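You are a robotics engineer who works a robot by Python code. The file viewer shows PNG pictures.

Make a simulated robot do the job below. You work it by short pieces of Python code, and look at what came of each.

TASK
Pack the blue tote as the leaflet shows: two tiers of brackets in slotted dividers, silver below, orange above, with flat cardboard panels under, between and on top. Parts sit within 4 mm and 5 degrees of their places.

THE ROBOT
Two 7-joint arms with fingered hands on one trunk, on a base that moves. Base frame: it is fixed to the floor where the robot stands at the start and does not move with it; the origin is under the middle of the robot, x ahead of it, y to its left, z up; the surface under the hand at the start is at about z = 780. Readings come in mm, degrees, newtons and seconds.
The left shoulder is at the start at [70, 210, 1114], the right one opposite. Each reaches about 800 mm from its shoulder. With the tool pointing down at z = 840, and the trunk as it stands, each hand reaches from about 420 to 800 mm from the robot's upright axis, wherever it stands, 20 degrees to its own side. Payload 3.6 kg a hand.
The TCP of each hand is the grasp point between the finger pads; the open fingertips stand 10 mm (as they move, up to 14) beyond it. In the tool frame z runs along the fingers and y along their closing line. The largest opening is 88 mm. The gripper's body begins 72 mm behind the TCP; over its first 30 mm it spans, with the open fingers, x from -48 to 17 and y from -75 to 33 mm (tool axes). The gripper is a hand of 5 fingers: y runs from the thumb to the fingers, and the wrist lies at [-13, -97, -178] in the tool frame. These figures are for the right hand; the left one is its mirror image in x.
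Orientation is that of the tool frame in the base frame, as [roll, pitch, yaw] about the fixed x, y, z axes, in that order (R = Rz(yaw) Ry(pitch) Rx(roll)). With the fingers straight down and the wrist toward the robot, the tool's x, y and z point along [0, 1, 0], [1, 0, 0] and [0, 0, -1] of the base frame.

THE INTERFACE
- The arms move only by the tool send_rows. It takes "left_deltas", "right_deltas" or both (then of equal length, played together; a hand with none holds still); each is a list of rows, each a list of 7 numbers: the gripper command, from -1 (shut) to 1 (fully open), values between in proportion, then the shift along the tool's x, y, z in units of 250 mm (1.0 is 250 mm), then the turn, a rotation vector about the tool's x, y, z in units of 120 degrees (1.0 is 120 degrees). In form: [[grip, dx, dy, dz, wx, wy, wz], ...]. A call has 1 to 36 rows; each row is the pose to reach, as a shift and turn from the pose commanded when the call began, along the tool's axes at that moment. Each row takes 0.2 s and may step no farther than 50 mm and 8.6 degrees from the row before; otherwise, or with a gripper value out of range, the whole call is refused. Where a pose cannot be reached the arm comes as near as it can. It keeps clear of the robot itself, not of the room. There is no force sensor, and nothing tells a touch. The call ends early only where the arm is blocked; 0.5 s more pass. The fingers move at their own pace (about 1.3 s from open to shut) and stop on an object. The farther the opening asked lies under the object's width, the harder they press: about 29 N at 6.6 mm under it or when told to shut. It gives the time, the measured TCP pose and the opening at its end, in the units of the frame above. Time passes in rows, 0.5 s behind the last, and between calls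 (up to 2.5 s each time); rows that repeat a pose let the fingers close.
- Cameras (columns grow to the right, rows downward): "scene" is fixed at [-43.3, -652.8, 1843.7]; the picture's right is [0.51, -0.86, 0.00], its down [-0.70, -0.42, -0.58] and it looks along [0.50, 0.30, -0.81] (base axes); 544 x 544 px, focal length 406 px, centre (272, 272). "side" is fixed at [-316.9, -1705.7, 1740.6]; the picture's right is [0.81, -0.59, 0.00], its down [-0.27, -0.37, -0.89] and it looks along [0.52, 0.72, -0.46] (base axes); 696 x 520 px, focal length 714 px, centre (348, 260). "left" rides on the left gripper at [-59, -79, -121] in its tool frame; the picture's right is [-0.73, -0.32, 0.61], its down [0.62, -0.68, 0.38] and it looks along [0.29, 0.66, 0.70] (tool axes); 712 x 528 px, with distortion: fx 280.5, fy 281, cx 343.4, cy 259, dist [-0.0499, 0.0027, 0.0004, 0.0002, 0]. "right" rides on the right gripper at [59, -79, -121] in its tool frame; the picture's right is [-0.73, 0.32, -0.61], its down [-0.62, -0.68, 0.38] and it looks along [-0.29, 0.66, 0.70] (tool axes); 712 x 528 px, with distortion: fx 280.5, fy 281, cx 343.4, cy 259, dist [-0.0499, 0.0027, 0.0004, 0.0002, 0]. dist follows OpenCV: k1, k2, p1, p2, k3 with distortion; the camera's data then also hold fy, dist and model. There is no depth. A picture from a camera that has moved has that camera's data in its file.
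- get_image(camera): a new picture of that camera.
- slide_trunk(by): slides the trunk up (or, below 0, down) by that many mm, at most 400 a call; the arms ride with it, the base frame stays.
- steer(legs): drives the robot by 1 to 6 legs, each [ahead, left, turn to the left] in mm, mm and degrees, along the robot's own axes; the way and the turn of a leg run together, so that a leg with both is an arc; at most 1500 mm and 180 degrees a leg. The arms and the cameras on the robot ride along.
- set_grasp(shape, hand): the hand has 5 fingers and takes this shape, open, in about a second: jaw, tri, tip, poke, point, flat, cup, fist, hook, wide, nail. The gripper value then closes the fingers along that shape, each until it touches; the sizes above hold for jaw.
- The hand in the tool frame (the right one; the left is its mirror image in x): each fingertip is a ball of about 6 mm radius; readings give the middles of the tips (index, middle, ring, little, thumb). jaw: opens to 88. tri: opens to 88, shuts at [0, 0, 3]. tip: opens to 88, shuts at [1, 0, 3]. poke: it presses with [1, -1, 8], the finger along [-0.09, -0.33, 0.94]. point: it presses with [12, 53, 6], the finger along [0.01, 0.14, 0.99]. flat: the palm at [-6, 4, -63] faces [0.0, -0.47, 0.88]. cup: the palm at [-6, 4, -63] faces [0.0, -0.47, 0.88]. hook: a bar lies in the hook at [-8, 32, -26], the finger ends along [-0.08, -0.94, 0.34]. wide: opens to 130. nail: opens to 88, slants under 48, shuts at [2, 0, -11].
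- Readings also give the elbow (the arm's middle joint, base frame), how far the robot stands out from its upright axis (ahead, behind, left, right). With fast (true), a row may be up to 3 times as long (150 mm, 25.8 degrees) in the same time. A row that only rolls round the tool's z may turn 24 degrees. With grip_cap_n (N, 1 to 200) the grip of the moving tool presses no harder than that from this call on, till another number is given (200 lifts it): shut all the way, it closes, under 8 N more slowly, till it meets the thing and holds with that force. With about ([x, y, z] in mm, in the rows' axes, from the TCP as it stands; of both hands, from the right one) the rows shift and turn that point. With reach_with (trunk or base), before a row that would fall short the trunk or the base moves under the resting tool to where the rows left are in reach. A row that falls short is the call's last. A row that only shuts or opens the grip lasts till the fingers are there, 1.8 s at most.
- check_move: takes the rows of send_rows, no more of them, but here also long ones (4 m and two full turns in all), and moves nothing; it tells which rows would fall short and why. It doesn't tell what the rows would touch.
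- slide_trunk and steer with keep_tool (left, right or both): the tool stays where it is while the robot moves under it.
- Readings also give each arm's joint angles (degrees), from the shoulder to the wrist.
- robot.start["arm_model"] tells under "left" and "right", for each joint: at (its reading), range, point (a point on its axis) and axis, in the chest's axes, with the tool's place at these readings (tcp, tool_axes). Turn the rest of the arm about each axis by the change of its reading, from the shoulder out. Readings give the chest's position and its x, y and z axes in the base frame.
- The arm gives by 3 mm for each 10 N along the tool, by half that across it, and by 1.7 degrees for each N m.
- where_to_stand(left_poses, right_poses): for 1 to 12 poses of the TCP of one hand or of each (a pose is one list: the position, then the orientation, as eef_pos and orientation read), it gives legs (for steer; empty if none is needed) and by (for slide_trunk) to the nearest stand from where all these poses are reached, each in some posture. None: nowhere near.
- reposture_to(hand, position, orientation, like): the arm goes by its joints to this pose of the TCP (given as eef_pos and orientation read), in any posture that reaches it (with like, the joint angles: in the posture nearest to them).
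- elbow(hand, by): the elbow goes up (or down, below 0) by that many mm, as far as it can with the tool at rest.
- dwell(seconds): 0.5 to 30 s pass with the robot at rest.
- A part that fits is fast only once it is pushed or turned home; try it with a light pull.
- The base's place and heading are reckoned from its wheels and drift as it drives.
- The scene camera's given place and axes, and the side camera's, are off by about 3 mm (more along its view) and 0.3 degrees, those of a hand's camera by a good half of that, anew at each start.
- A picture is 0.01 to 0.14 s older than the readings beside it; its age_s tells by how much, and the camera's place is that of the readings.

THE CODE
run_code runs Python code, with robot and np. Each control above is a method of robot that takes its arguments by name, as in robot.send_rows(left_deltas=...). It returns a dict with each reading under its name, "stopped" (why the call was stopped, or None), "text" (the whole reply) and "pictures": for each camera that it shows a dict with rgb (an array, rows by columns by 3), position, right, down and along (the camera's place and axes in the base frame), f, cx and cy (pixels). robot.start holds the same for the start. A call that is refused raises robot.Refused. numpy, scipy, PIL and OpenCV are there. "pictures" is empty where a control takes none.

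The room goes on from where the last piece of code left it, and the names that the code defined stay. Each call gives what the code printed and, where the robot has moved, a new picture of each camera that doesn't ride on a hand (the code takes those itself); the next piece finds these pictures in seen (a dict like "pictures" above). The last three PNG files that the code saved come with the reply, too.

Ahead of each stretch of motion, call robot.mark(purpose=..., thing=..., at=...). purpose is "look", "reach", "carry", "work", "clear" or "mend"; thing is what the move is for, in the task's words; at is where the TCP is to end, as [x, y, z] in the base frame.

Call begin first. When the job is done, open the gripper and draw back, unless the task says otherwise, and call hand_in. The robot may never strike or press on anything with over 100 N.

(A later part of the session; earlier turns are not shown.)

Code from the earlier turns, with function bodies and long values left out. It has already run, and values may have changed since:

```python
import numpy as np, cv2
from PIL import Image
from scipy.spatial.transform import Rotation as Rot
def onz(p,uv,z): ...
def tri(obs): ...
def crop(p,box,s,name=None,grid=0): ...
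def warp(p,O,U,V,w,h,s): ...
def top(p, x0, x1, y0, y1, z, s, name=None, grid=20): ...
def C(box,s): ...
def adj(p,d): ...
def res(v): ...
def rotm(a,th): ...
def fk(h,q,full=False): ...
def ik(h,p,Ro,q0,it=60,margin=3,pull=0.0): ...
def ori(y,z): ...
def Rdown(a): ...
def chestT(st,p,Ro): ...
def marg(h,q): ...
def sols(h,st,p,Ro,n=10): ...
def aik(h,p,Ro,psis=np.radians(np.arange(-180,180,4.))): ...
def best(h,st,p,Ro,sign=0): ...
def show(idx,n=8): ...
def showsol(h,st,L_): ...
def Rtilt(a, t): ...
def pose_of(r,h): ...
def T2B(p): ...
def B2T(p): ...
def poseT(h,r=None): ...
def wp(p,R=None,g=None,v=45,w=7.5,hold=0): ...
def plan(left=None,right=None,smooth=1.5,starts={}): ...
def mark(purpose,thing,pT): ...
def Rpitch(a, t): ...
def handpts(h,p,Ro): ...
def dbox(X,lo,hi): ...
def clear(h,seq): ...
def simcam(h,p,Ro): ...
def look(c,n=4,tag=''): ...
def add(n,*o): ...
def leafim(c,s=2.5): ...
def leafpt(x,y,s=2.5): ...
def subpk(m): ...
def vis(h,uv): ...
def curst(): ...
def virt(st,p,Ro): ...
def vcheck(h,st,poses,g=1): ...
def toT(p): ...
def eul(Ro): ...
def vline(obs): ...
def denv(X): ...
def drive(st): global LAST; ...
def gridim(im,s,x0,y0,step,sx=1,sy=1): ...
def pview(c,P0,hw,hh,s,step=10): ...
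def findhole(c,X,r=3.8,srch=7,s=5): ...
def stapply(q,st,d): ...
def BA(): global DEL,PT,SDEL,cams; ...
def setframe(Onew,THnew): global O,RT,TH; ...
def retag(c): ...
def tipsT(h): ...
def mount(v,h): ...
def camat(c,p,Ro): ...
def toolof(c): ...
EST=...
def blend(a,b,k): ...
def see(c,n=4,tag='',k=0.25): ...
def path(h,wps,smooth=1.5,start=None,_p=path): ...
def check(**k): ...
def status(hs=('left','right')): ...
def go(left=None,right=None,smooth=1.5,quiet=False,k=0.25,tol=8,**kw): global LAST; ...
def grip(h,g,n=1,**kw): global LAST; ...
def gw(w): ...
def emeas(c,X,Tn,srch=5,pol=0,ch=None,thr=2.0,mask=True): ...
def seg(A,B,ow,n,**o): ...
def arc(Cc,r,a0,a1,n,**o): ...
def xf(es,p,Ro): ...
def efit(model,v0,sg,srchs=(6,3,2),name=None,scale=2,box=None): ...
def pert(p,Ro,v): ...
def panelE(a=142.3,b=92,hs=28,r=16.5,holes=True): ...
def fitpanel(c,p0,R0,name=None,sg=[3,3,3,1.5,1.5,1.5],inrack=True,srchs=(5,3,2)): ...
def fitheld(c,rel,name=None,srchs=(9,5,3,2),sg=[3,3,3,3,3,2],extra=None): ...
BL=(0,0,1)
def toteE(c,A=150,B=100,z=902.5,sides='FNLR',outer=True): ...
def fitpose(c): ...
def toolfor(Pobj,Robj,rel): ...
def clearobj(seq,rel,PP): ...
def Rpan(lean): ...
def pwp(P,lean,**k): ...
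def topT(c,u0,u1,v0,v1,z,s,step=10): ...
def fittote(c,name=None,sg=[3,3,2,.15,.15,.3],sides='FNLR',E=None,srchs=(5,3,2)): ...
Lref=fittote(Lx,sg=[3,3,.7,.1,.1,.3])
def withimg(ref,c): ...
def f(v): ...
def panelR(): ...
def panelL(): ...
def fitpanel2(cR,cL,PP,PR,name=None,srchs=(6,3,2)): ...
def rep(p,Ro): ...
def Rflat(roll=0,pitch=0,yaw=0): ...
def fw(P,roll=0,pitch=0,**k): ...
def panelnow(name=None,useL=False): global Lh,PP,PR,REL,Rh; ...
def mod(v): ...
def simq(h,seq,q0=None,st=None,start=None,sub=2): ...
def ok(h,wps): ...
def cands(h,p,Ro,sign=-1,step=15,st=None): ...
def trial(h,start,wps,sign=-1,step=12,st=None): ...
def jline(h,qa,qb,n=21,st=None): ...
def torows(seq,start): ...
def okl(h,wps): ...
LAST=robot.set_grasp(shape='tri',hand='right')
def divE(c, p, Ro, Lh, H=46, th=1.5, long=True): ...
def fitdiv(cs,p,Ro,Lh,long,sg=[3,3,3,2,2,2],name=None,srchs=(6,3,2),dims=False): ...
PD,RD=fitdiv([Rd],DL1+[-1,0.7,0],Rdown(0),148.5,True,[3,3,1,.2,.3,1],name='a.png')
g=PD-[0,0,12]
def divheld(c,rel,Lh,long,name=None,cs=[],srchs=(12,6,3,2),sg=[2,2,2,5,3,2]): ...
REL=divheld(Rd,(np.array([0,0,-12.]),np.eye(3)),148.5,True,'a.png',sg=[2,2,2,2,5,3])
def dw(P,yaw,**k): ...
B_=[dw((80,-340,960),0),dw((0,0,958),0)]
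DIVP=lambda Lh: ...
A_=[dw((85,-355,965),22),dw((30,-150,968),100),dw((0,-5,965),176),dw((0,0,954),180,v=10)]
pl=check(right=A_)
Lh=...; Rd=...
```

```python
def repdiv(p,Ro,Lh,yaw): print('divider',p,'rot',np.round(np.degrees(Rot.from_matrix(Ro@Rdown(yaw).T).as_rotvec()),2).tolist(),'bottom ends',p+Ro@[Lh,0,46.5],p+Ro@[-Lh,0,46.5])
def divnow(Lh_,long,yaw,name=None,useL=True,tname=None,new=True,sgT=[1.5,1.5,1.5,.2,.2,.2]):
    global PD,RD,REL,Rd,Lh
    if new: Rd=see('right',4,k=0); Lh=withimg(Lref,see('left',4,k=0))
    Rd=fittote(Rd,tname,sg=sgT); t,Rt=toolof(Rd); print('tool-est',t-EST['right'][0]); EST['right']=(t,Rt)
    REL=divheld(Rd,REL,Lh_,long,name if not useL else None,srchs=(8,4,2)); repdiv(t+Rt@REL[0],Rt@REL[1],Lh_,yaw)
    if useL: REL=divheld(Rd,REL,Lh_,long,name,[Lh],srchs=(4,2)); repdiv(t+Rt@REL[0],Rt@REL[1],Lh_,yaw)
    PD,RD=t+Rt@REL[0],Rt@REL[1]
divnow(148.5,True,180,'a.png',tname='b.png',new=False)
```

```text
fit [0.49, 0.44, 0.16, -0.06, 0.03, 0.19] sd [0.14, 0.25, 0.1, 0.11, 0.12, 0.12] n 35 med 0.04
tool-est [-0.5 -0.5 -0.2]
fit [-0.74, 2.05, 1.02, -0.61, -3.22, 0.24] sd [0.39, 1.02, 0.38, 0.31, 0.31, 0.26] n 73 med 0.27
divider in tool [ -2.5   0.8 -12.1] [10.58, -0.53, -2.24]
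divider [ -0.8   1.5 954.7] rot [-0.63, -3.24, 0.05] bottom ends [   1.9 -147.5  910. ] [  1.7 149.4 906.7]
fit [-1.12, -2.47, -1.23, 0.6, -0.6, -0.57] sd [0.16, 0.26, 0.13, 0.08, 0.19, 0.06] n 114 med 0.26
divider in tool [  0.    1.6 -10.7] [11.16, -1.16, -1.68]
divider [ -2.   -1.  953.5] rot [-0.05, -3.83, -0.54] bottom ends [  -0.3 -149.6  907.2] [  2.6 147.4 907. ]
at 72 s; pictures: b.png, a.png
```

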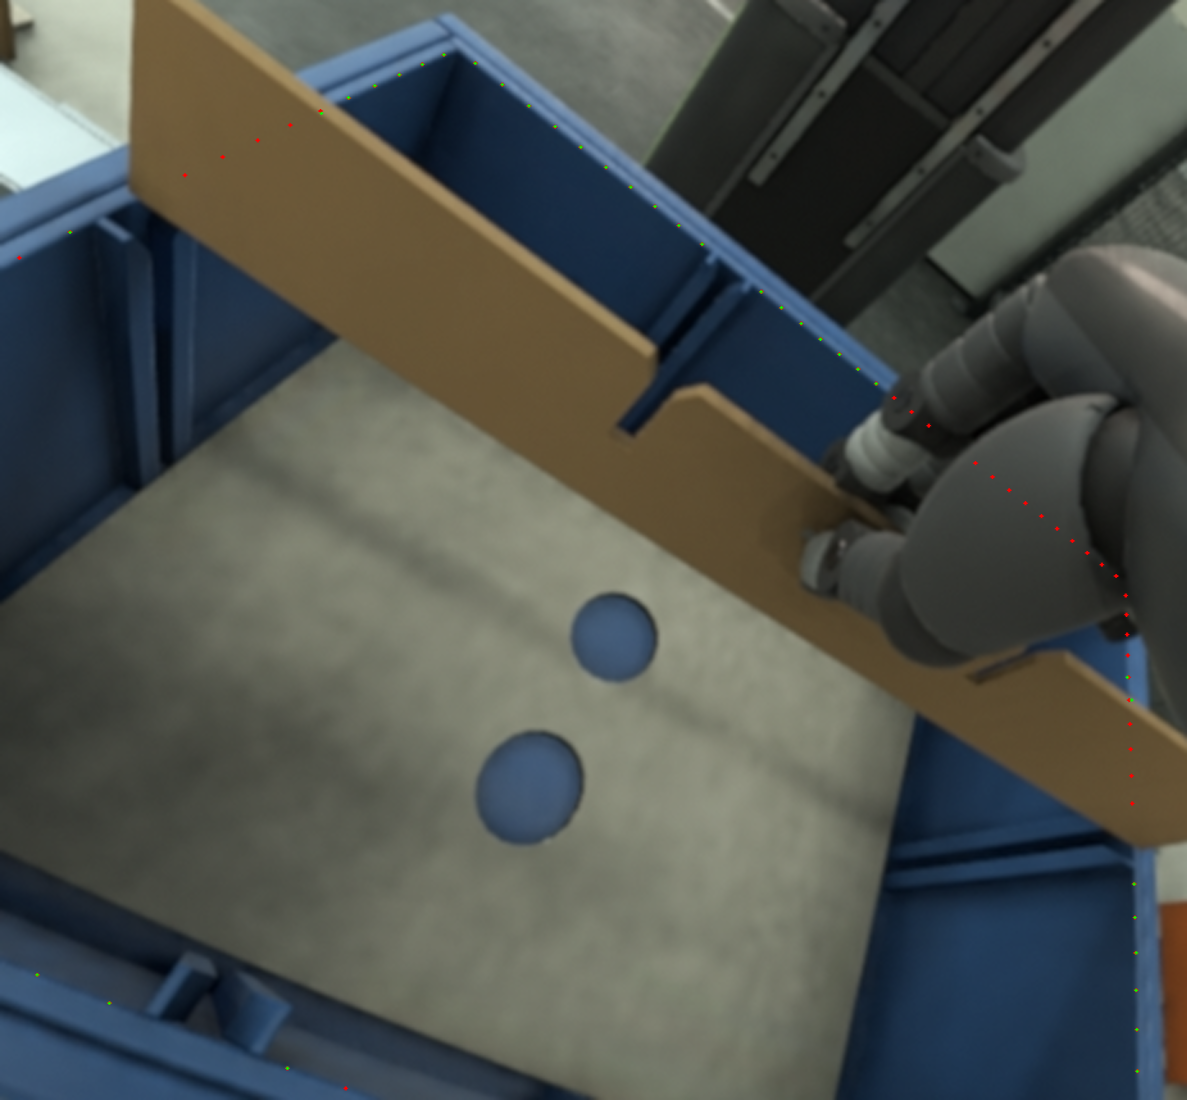

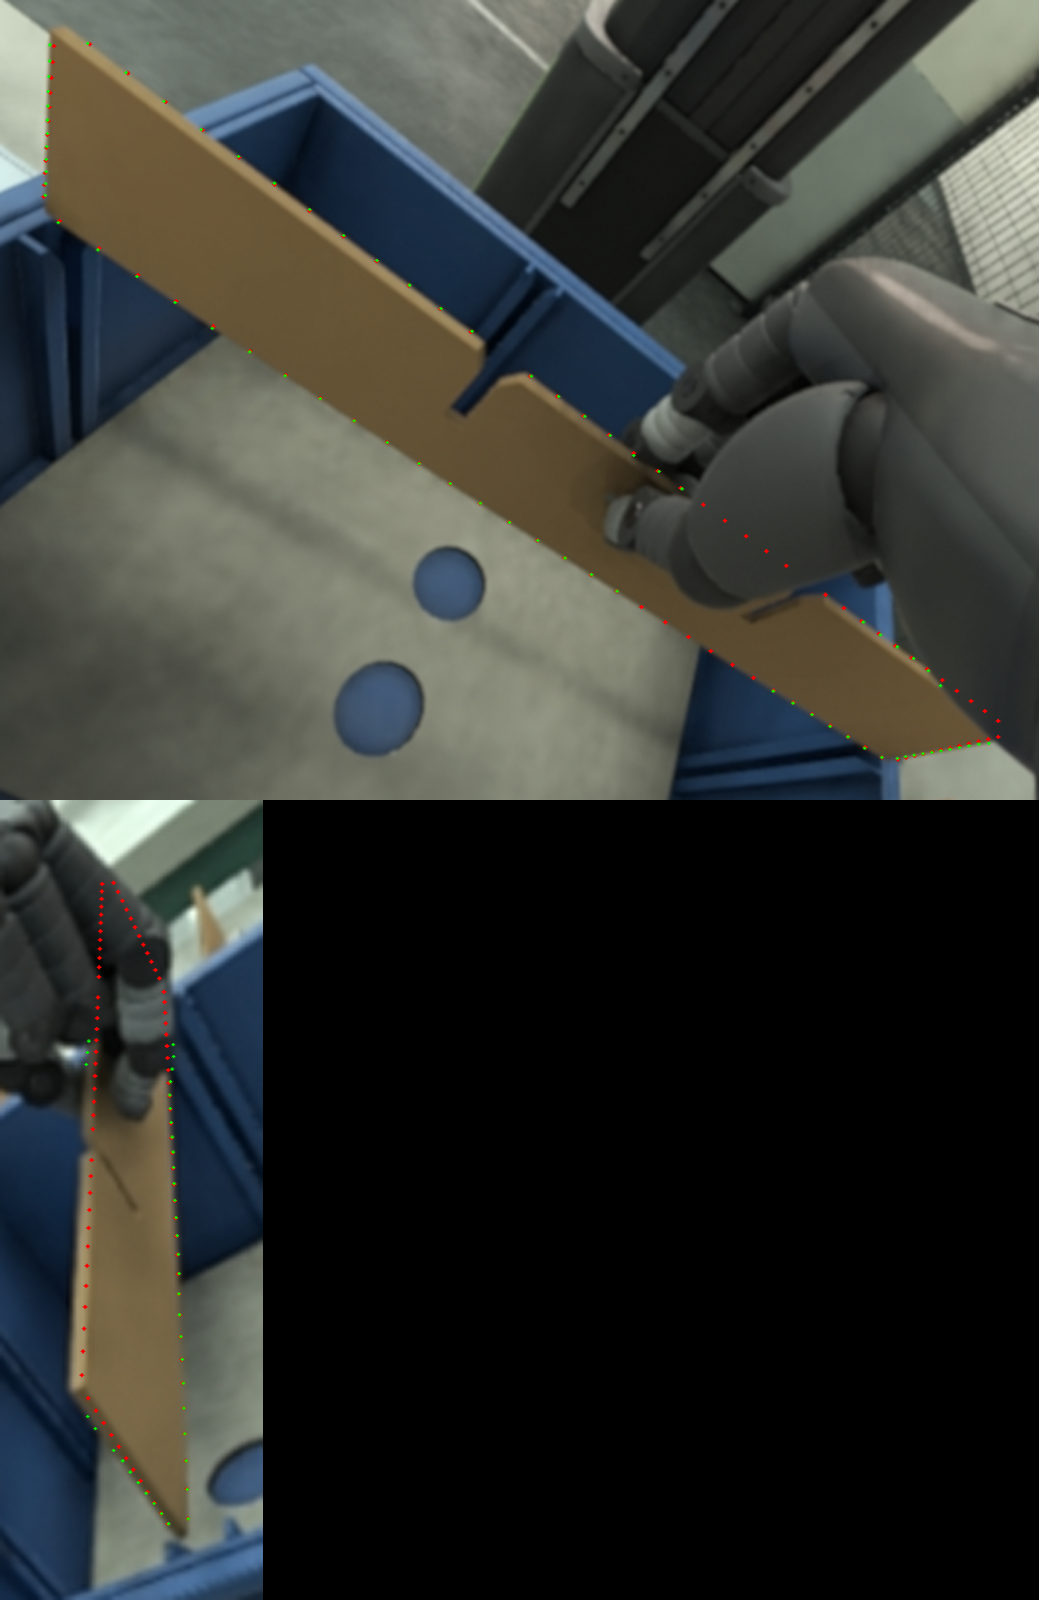

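```python
DH=46.5;DT=1.5
def fitdiv(cs,p,Ro,Lh,long,sg=[3,3,3,2,2,2],name=None,srchs=(6,3,2),dims=False):
    v=np.array([0.]*6+([Lh,DH,DT] if dims else [])); sg=list(sg)+([1,2,.5] if dims else [])
    for stage,sr in ((0,srchs[:-1]),(1,(2,1.5))):
        def mod(v):
            pp,RR=pert(p,Ro,v); o=[]
            for c in cs:
                E=divE(c,p,Ro,*(v[6:9] if dims else (Lh,DH,DT)),long=long)
                if stage: 
                    for e in E: e['o']=dict(thr=4.0)
                o.append((c,xf(E,pp,RR)))
            return o
        v=efit(mod,v,sg,name=name if stage else None,srchs=sr)
    return pert(p,Ro,v)
a=fitdiv([Rd,Lh],np.array([0,0,954.]),Rdown(180),148.5,True,[3,3,3,2,4,2],name='a.png',srchs=(8,5,3,2),dims=True); repdiv(*a,148.5,180)
b=fitdiv([Rd],*a,148.5,True,[3,3,3,2,4,2],srchs=(3,2)); repdiv(*b,148.5,180)
```

```text
fit [-0.31, -1.75, 0.6, -0.01, -1.83, -0.57, 146.44, 45.95, 2.21] sd [0.12, 0.3, 0.45, 0.07, 0.21, 0.05, 0.6, 1.12, 0.37] n 138 med 0.16
fit [-0.28, -1.28, 0.43, -0.08, -2.08, -0.47, 146.45, 45.46, 2.37] sd [0.1, 0.24, 0.34, 0.05, 0.18, 0.04, 0.43, 0.83, 0.27] n 135 med 0.11
divider [ -0.3  -1.3 954.4] rot [-0.08, -2.08, -0.47] bottom ends [   0.2 -149.8  908.1] [  2.6 147.1 907.8]
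fit [-0.51, 2.95, 0.36, -0.62, -0.77, 0.52] sd [0.34, 0.88, 0.33, 0.27, 0.28, 0.21] n 67 med 0.2
fit [-0.68, 1.76, 0.1, -0.29, -1.13, 0.23] sd [0.26, 0.64, 0.24, 0.2, 0.22, 0.16] n 71 med 0.14
divider [ -1.    0.5 954.5] rot [-0.36, -3.21, -0.24] bottom ends [   1.  -148.3  909. ] [  2.3 148.7 907.2]
at 72 s; pictures: a.png
```

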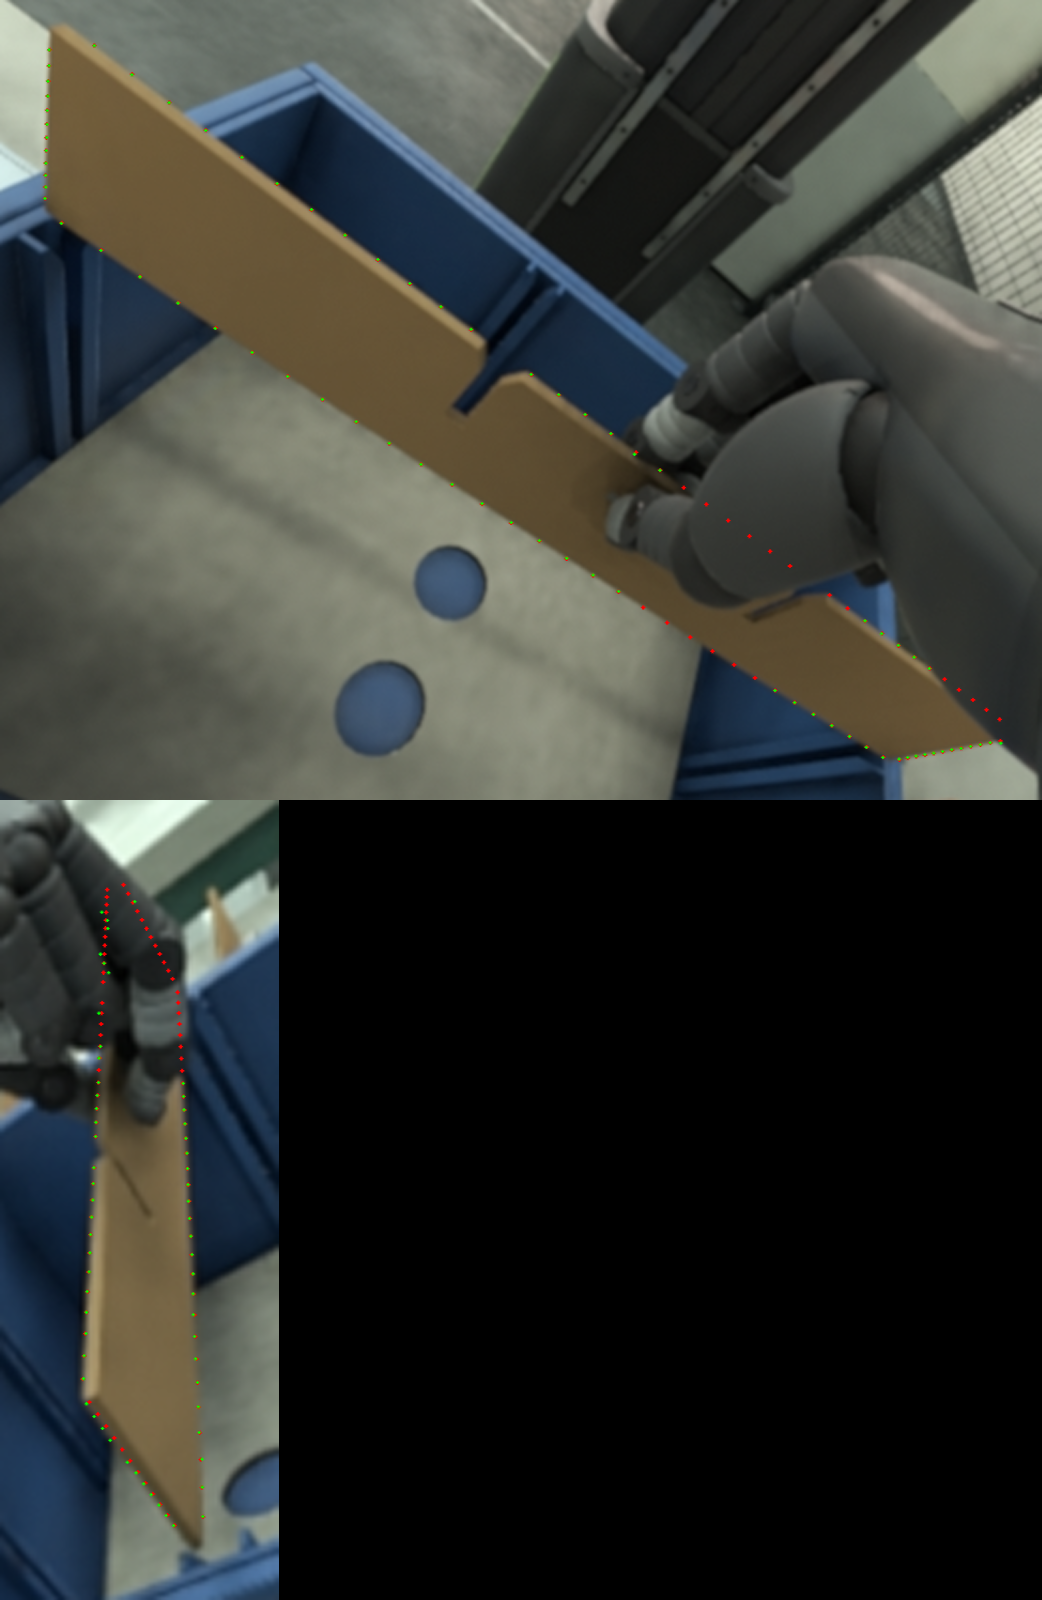

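```python
Lh=fittote(Lh,sg=[1.5,1.5,1,.15,.15,.15],name='b.png')
for dims in (True,False):
    a=fitdiv([Rd,Lh],np.array([0,0,954.]),Rdown(180),148.5,True,[3,3,3,2,4,2],name='a.png',srchs=(8,5,3,2),dims=dims); repdiv(*a,148.5,180)
im=[gridim(warp(c,[u0,v1,965],[0,-1,0],[0,0,-1],50,80,9),9,v1,965,5,-1,-1) for c,u0,v1 in ((Rd,2,-120),(Rd,3.5,175),(Lh,0.5,175))]
Image.fromarray(np.hstack(im)).save('c.png')
```

```text
fit [0.26, -1.24, -0.01, 0.11, 0.07, -0.0] sd [0.07, 0.27, 0.15, 0.05, 0.1, 0.03] n 96 med 0.07
fit [-0.54, -1.52, 0.27, -0.04, -1.94, -0.54, 146.69, 45.73, 2.29] sd [0.12, 0.31, 0.45, 0.07, 0.21, 0.05, 0.6, 1.13, 0.37] n 138 med 0.17
fit [-0.49, -1.06, 0.27, -0.11, -2.12, -0.45, 146.85, 45.67, 2.31] sd [0.1, 0.23, 0.33, 0.05, 0.18, 0.04, 0.42, 0.81, 0.26] n 128 med 0.1
divider [ -0.5  -1.1 954.3] rot [-0.11, -2.12, -0.45] bottom ends [   0.1 -149.6  908.1] [  2.4 147.3 907.5]
fit [-1.52, -2.38, -0.03, 0.45, -2.97, -0.98] sd [0.15, 0.32, 0.14, 0.09, 0.18, 0.08] n 136 med 0.47
fit [-2.02, -3.73, -0.49, 0.77, -3.43, -1.31] sd [0.11, 0.18, 0.1, 0.06, 0.2, 0.04] n 128 med 0.33
divider [ -2.   -3.7 953.5] rot [0.77, -3.43, -1.31] bottom ends [  -2.6 -151.6  905. ] [  4.1 145.3 909.2]
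at 72 s; pictures: b.png, a.png, c.png
```

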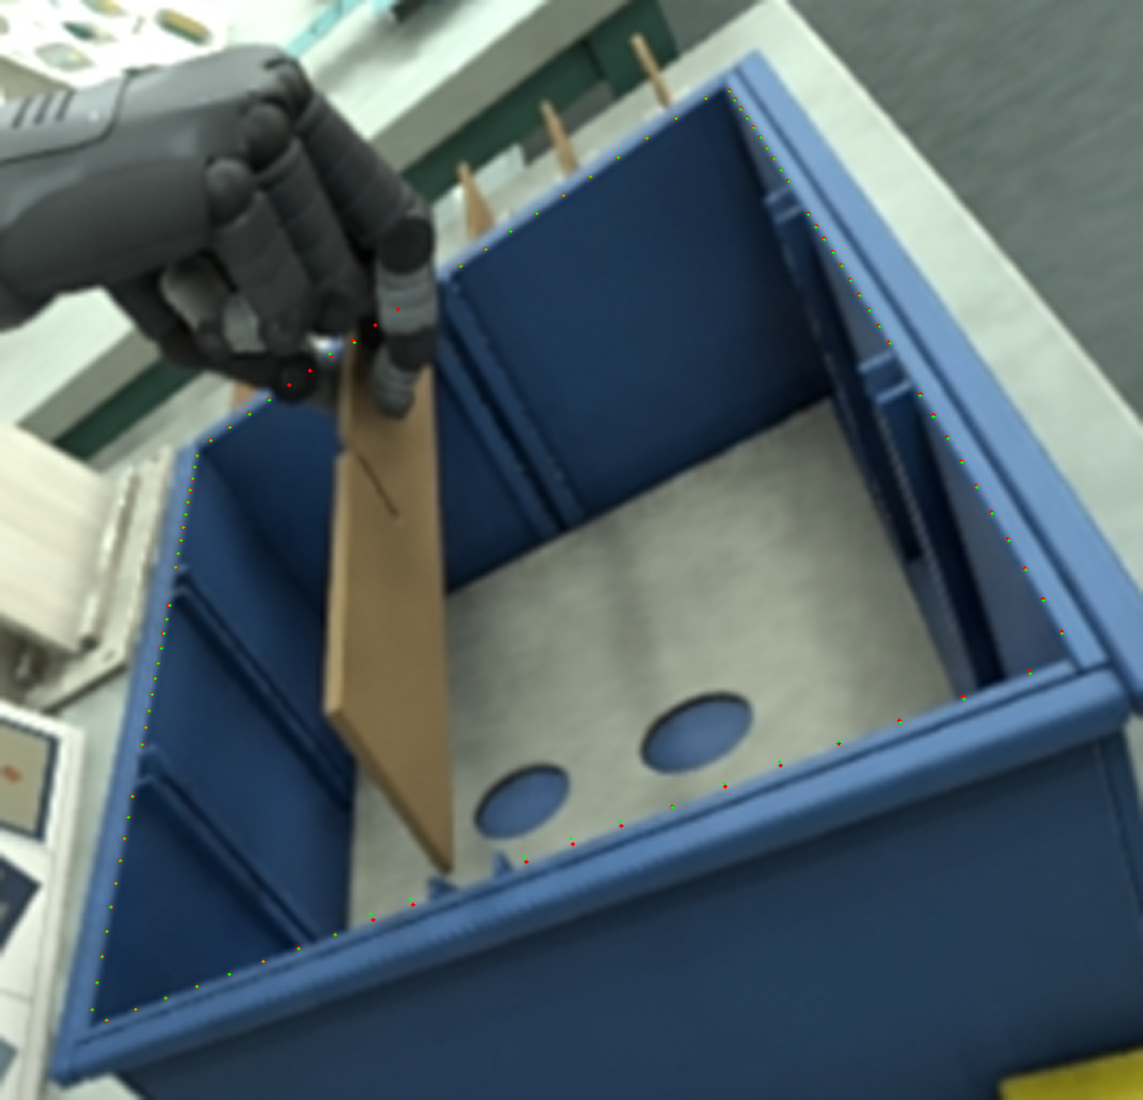

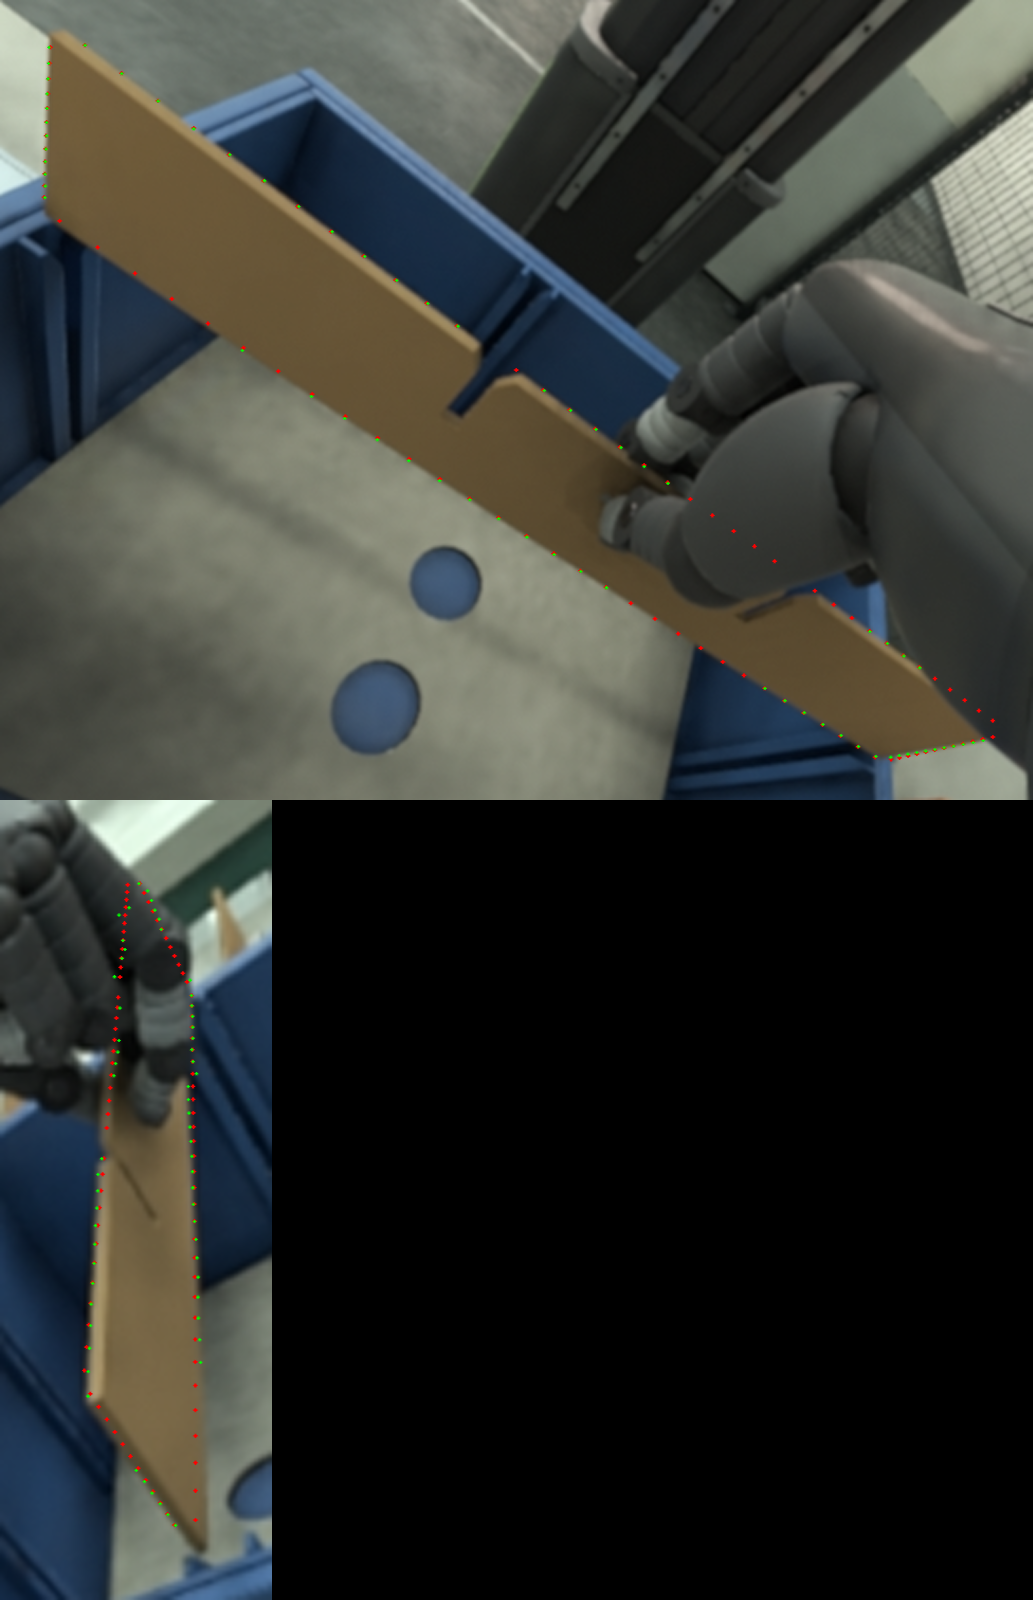

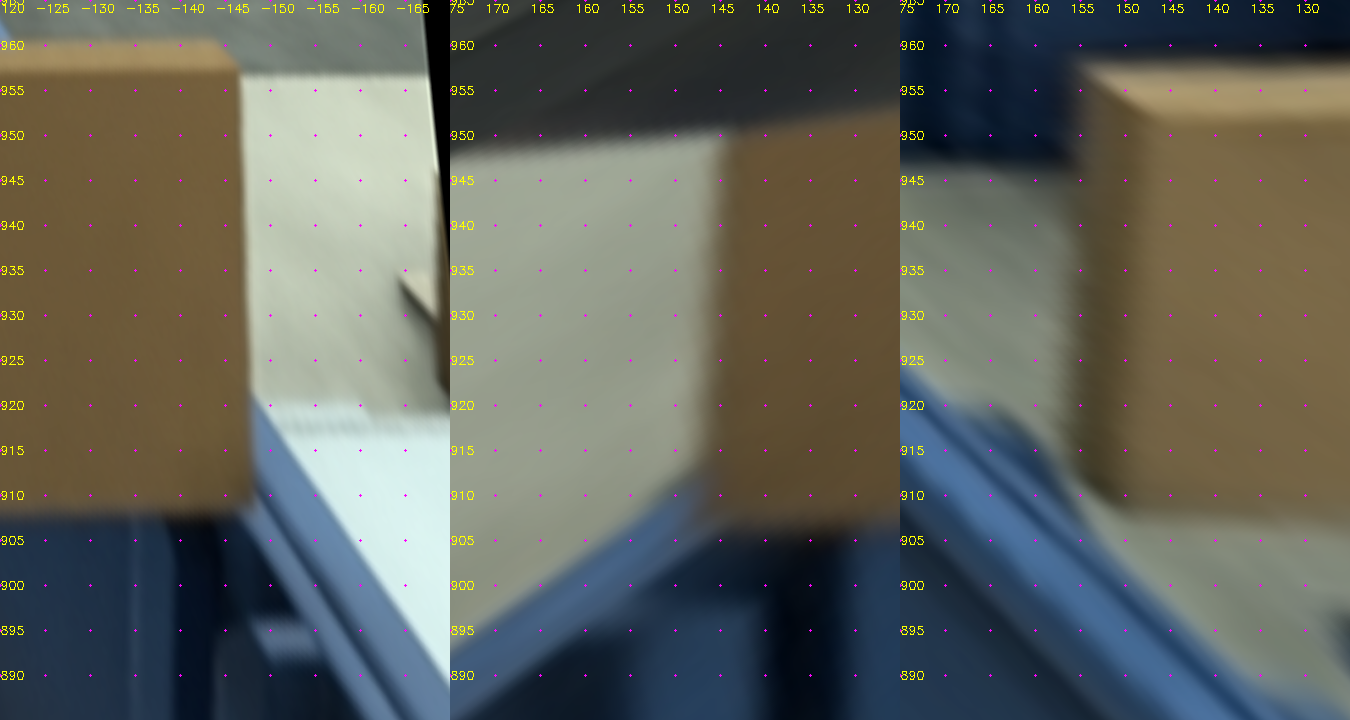

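```python
def toteE(c,A=150,B=100,z=902.5,sides='FNLR',outer=True):
    E=[]; cp=c['position']
    for s,(n,t,d,l) in dict(F=((1,0,0),(0,1,0),B,A),N=((-1,0,0),(0,1,0),B,A),L=((0,1,0),(1,0,0),A,B),R=((0,-1,0),(1,0,0),A,B)).items():
        if s not in sides: continue
        n=np.array(n,float); t=np.array(t,float); Zz=np.array([0,0,z]); o=dict(pol=-1,ch=BL,thr=2.5) if cp@n<d-4 else dict(thr=4,w=.7)
        for a,b in ([(-l+6,-62),(-38,38),(62,l-6)] if l>120 else [(-l+6,-12),(12,l-6)]):
            E.append(seg(n*d+t*a+Zz,n*d+t*b+Zz,-n,10,**o))
    return E
DH=46;DT=2.0;LL=148;LS=98
Lh=fittote(withimg(Lref,Lh),sg=[1,1,.7,.1,.1,.1],srchs=(2,1.5))
a=fitdiv([Rd,Lh],np.array([0,0,954.]),Rdown(180),LL,True,[3,3,3,2,4,2],name='a.png',srchs=(8,5,3,2)); repdiv(*a,LL,180)
b=fitdiv([Rd],*a,LL,True,[3,3,3,2,4,2],srchs=(3,2)); repdiv(*b,LL,180)
```

```text
fit [0.23, -0.86, -0.02, 0.06, 0.02, -0.01] sd [0.06, 0.33, 0.14, 0.04, 0.08, 0.03] n 93 med 0.08
fit [-0.7, -0.7, 0.33, 0.03, -2.1, -0.56] sd [0.11, 0.23, 0.11, 0.07, 0.13, 0.06] n 137 med 0.28
fit [-0.62, -0.47, 0.37, -0.04, -2.3, -0.51] sd [0.12, 0.22, 0.11, 0.06, 0.14, 0.05] n 131 med 0.21
divider [ -0.6  -0.5 954.4] rot [-0.04, -2.3, -0.51] bottom ends [  -0.1 -148.5  908. ] [  2.6 147.5 907.8]
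fit [-0.1, 1.24, -0.03, -0.47, 0.13, 0.43] sd [0.33, 0.92, 0.34, 0.27, 0.26, 0.23] n 74 med 0.2
fit [-0.31, 0.45, -0.32, -0.25, -0.28, 0.21] sd [0.25, 0.65, 0.23, 0.2, 0.21, 0.16] n 72 med 0.16
divider [ -0.9  -0.  954.1] rot [-0.29, -2.58, -0.3] bottom ends [   0.4 -148.3  908.3] [  1.9 147.7 906.9]
at 72 s; pictures: a.png
```

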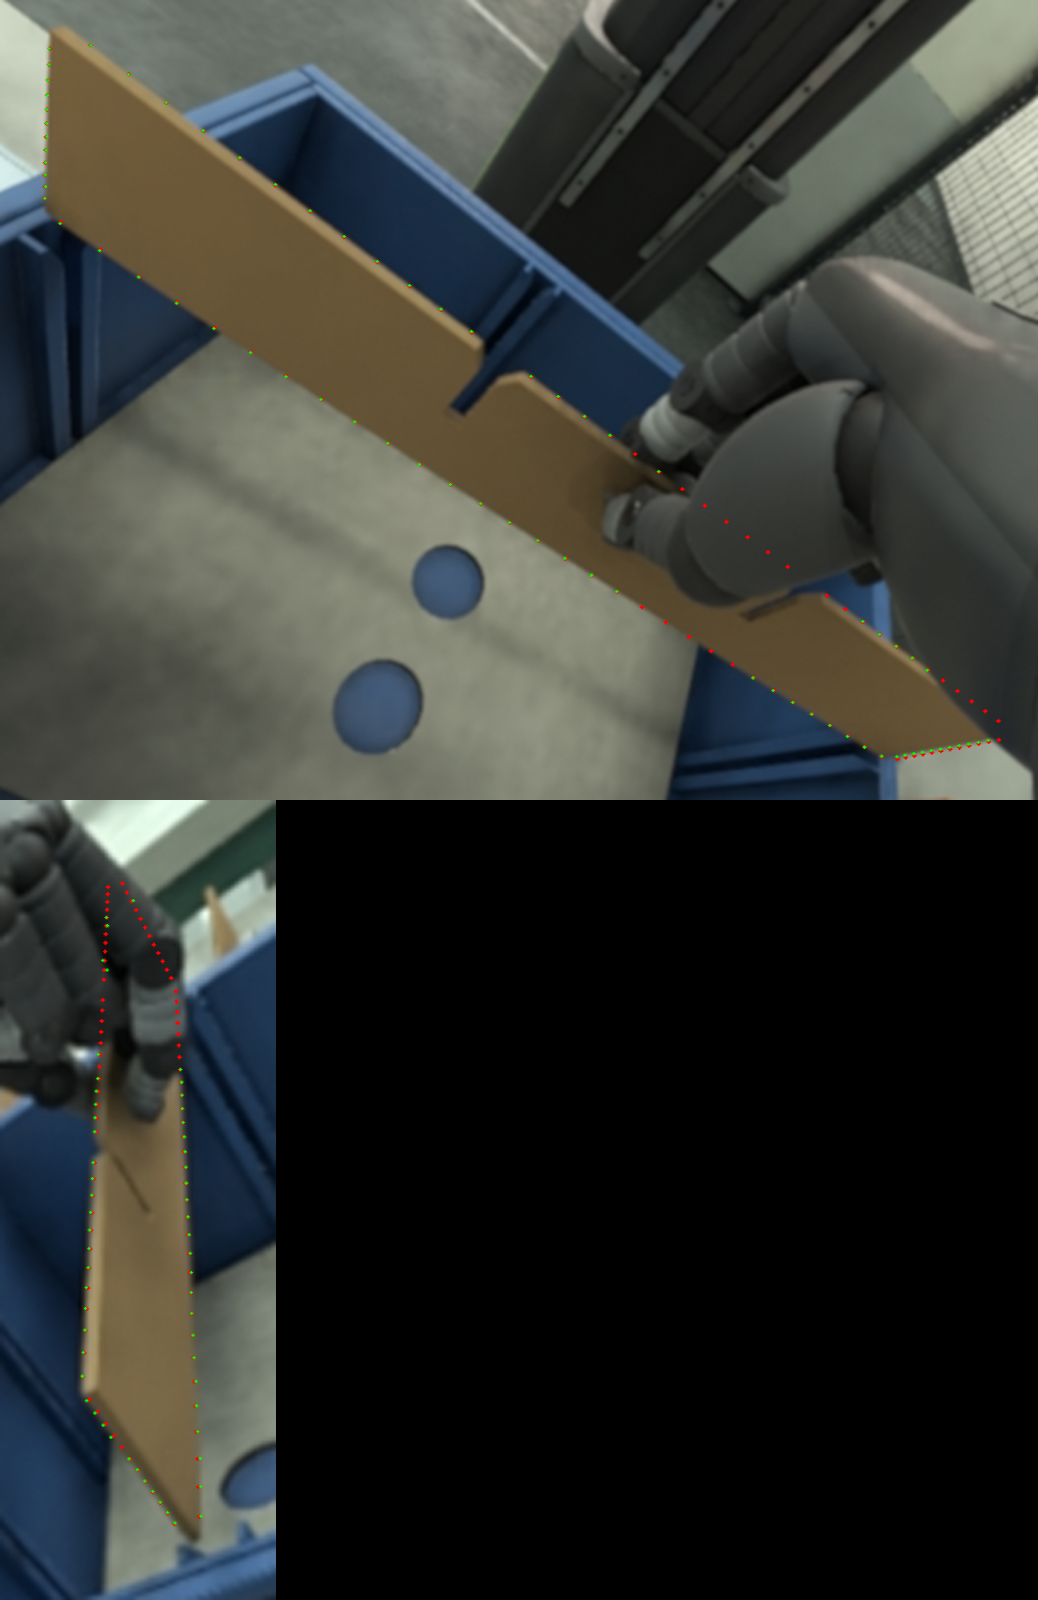

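```python
t,Rt=EST['right']; REL=(Rt.T@(a[0]+[0,-.2,0]-t),Rt.T@a[1])
w=[dw((0,0,952.5),180,v=2,w=1.5),dw((0,0,925),180,v=7)]
print(okl('right',w+[dw((0,0,834),180)]))
go(right=w,k=0)
def divnow(Lh_,long,yaw,name=None,useL=True,tname=None,new=True,sgT=[1.5,1.5,1.5,.2,.2,.2],srchs=(8,5,3,2),upd=True):
    global PD,RD,REL,Rd,Lh
    if new: Rd=see('right',4,k=0); Lh=withimg(Lh,see('left',4,k=0))
    Rd=fittote(Rd,tname,sg=sgT); t,Rt=toolof(Rd); print('tool-est',t-EST['right'][0])
    if upd: EST['right']=(t,Rt)
    REL=divheld(Rd,REL,Lh_,long,name,[Lh] if useL else [],srchs=srchs,sg=[3,3,3,3,3,3]); PD,RD=t+Rt@REL[0],Rt@REL[1]; repdiv(PD,RD,Lh_,yaw)
divnow(LL,True,180,'a.png')
```

```text
every row is in reach
right est [ -1.6  -0.6 913.4] read-est [ 0.  -0.4  0.6] [-0.22, 0.09, 0.12] w 0.0 q [71, 15, -123, 73, -50, 70, 55] elb [  54. -196. 1266.]
t 74.3 chest [-344.  -11. 1379.] stopped None
fit [1.12, 0.36, 0.38, 0.04, 0.0, 0.08] sd [0.18, 0.31, 0.1, 0.11, 0.11, 0.15] n 31 med 0.06
tool-est [-1.1 -0.3 -0.4]
fit [-0.22, -0.06, -0.01, -0.1, -0.33, -0.16] sd [0.15, 0.3, 0.14, 0.08, 0.17, 0.07] n 127 med 0.29
fit [-0.01, 0.48, 0.06, -0.21, -0.39, -0.04] sd [0.12, 0.22, 0.1, 0.06, 0.13, 0.05] n 130 med 0.2
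divider in tool [ -0.8   0.5 -11.8] [10.03, -0.93, -1.67]
divider [ -1.1   0.1 924.7] rot [-0.25, -0.4, -0.11] bottom ends [  -1.1 -148.1  878.8] [ -0.5 147.9 877.5]
at 74 s; pictures: scene, side, a.png
```

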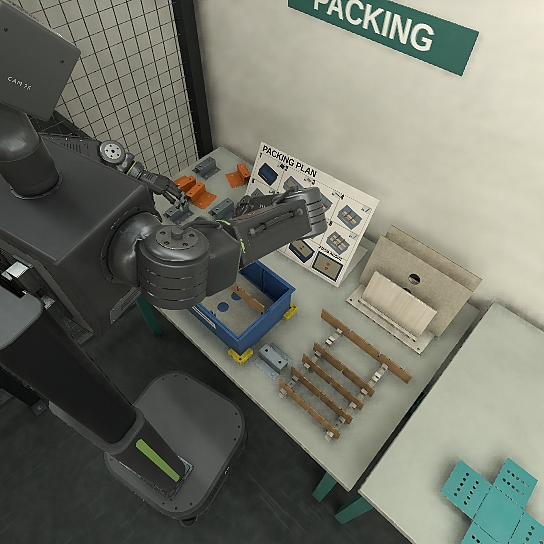

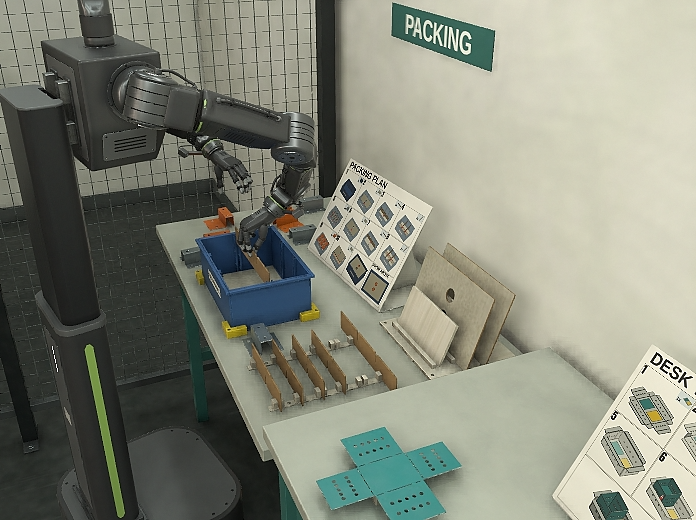

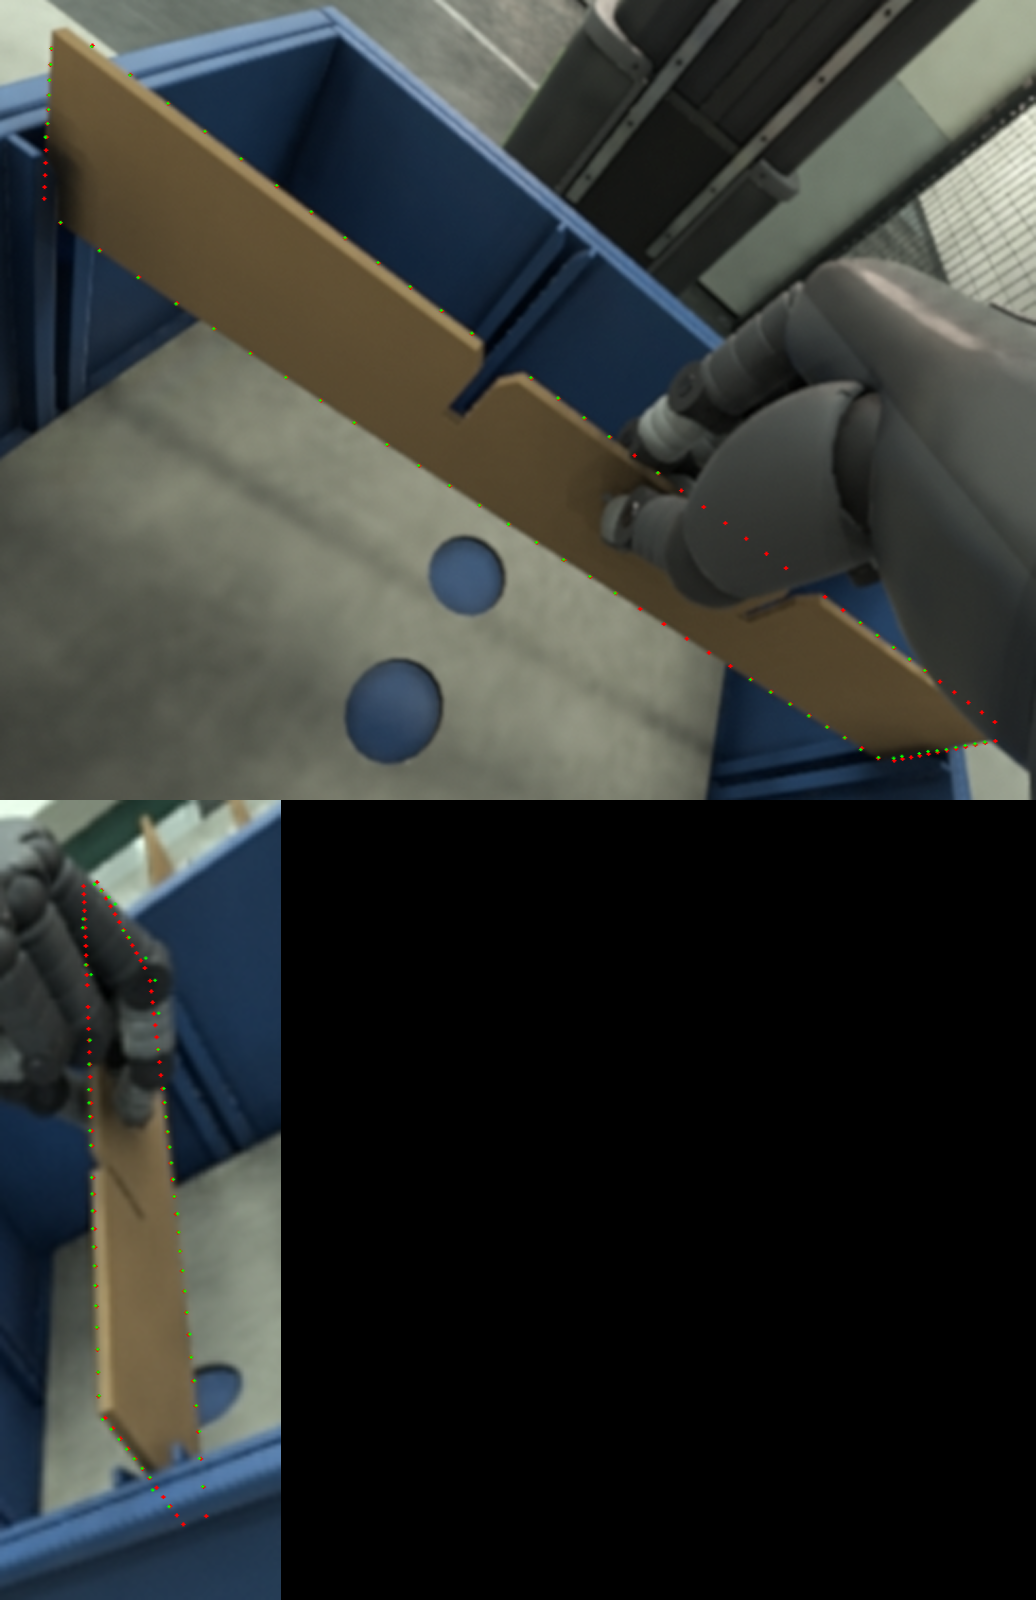

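```python
go(right=[dw((-.3,0,850),180,v=16),dw((-.3,0,834.8),180,v=6)],k=0)
divnow(LL,True,180,'a.png',useL=False,upd=False)
RELS=(np.array([28,0.5,-12]),Rot.from_rotvec(np.radians([9.5,0,-1.7])).as_matrix())
DS=[np.array([u,-384.3,832.1]) for u in (53.0,5.2,-42.7,-90.7)]
def toshort(i):
    pg,Rg_=toolfor(DS[i],Rdown(0),RELS); return pg,Rg_
pg,Rg_=toshort(0); p=EST['right'][0]
W2=[wp(p+[0,0,25],g=gw(24),v=12),wp((5,-30,940),Rpitch(170,5),v=40),wp((30,-220,950),Rpitch(90,5)),wp(pg+[0,10,75],Rpitch(15,8)),wp(pg+[0,0,38],Rg_,v=20)]
print(ok('right',W2)); print(np.round(simq('right',plan(right=W2)['right'])[-1][0]))
```

```text
right est [ -1.9  -1.  823.1] read-est [-0.2 -0.2  1.8] [-0.02, 0.18, 0.08] w 0.0 q [57, 5, -122, 45, -50, 74, 41] elb [   8. -154. 1202.]
t 76.3 chest [-344.  -12. 1381.] stopped None
fit [0.11, -0.0, -1.76, -0.06, -0.02, -0.01] sd [1.51, 1.5, 0.42, 0.07, 0.2, 0.2] n 16 med 0.05
tool-est [-0.1  0.1  1.8]
fit [-1.57, 1.74, -1.34, -0.13, -0.63, 0.15] sd [0.45, 1.19, 0.46, 0.31, 0.35, 0.32] n 53 med 0.21
fit [-1.36, 2.95, -1.66, -0.61, -0.63, 0.41] sd [0.28, 0.64, 0.19, 0.23, 0.25, 0.17] n 72 med 0.14
divider in tool [ -3.8   1.6 -10. ] [10.67, -0.3, -2.02]
divider [ -1.8   3.  834.9] rot [-0.55, -0.61, 0.42] bottom ends [  -0.2 -145.4  789.8] [ -2.4 150.6 787. ]
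('every row is in reach', 29)
[ 22.  78. -97.  93. 129.  39. -29.]
at 76 s; pictures: scene, side, a.png
```

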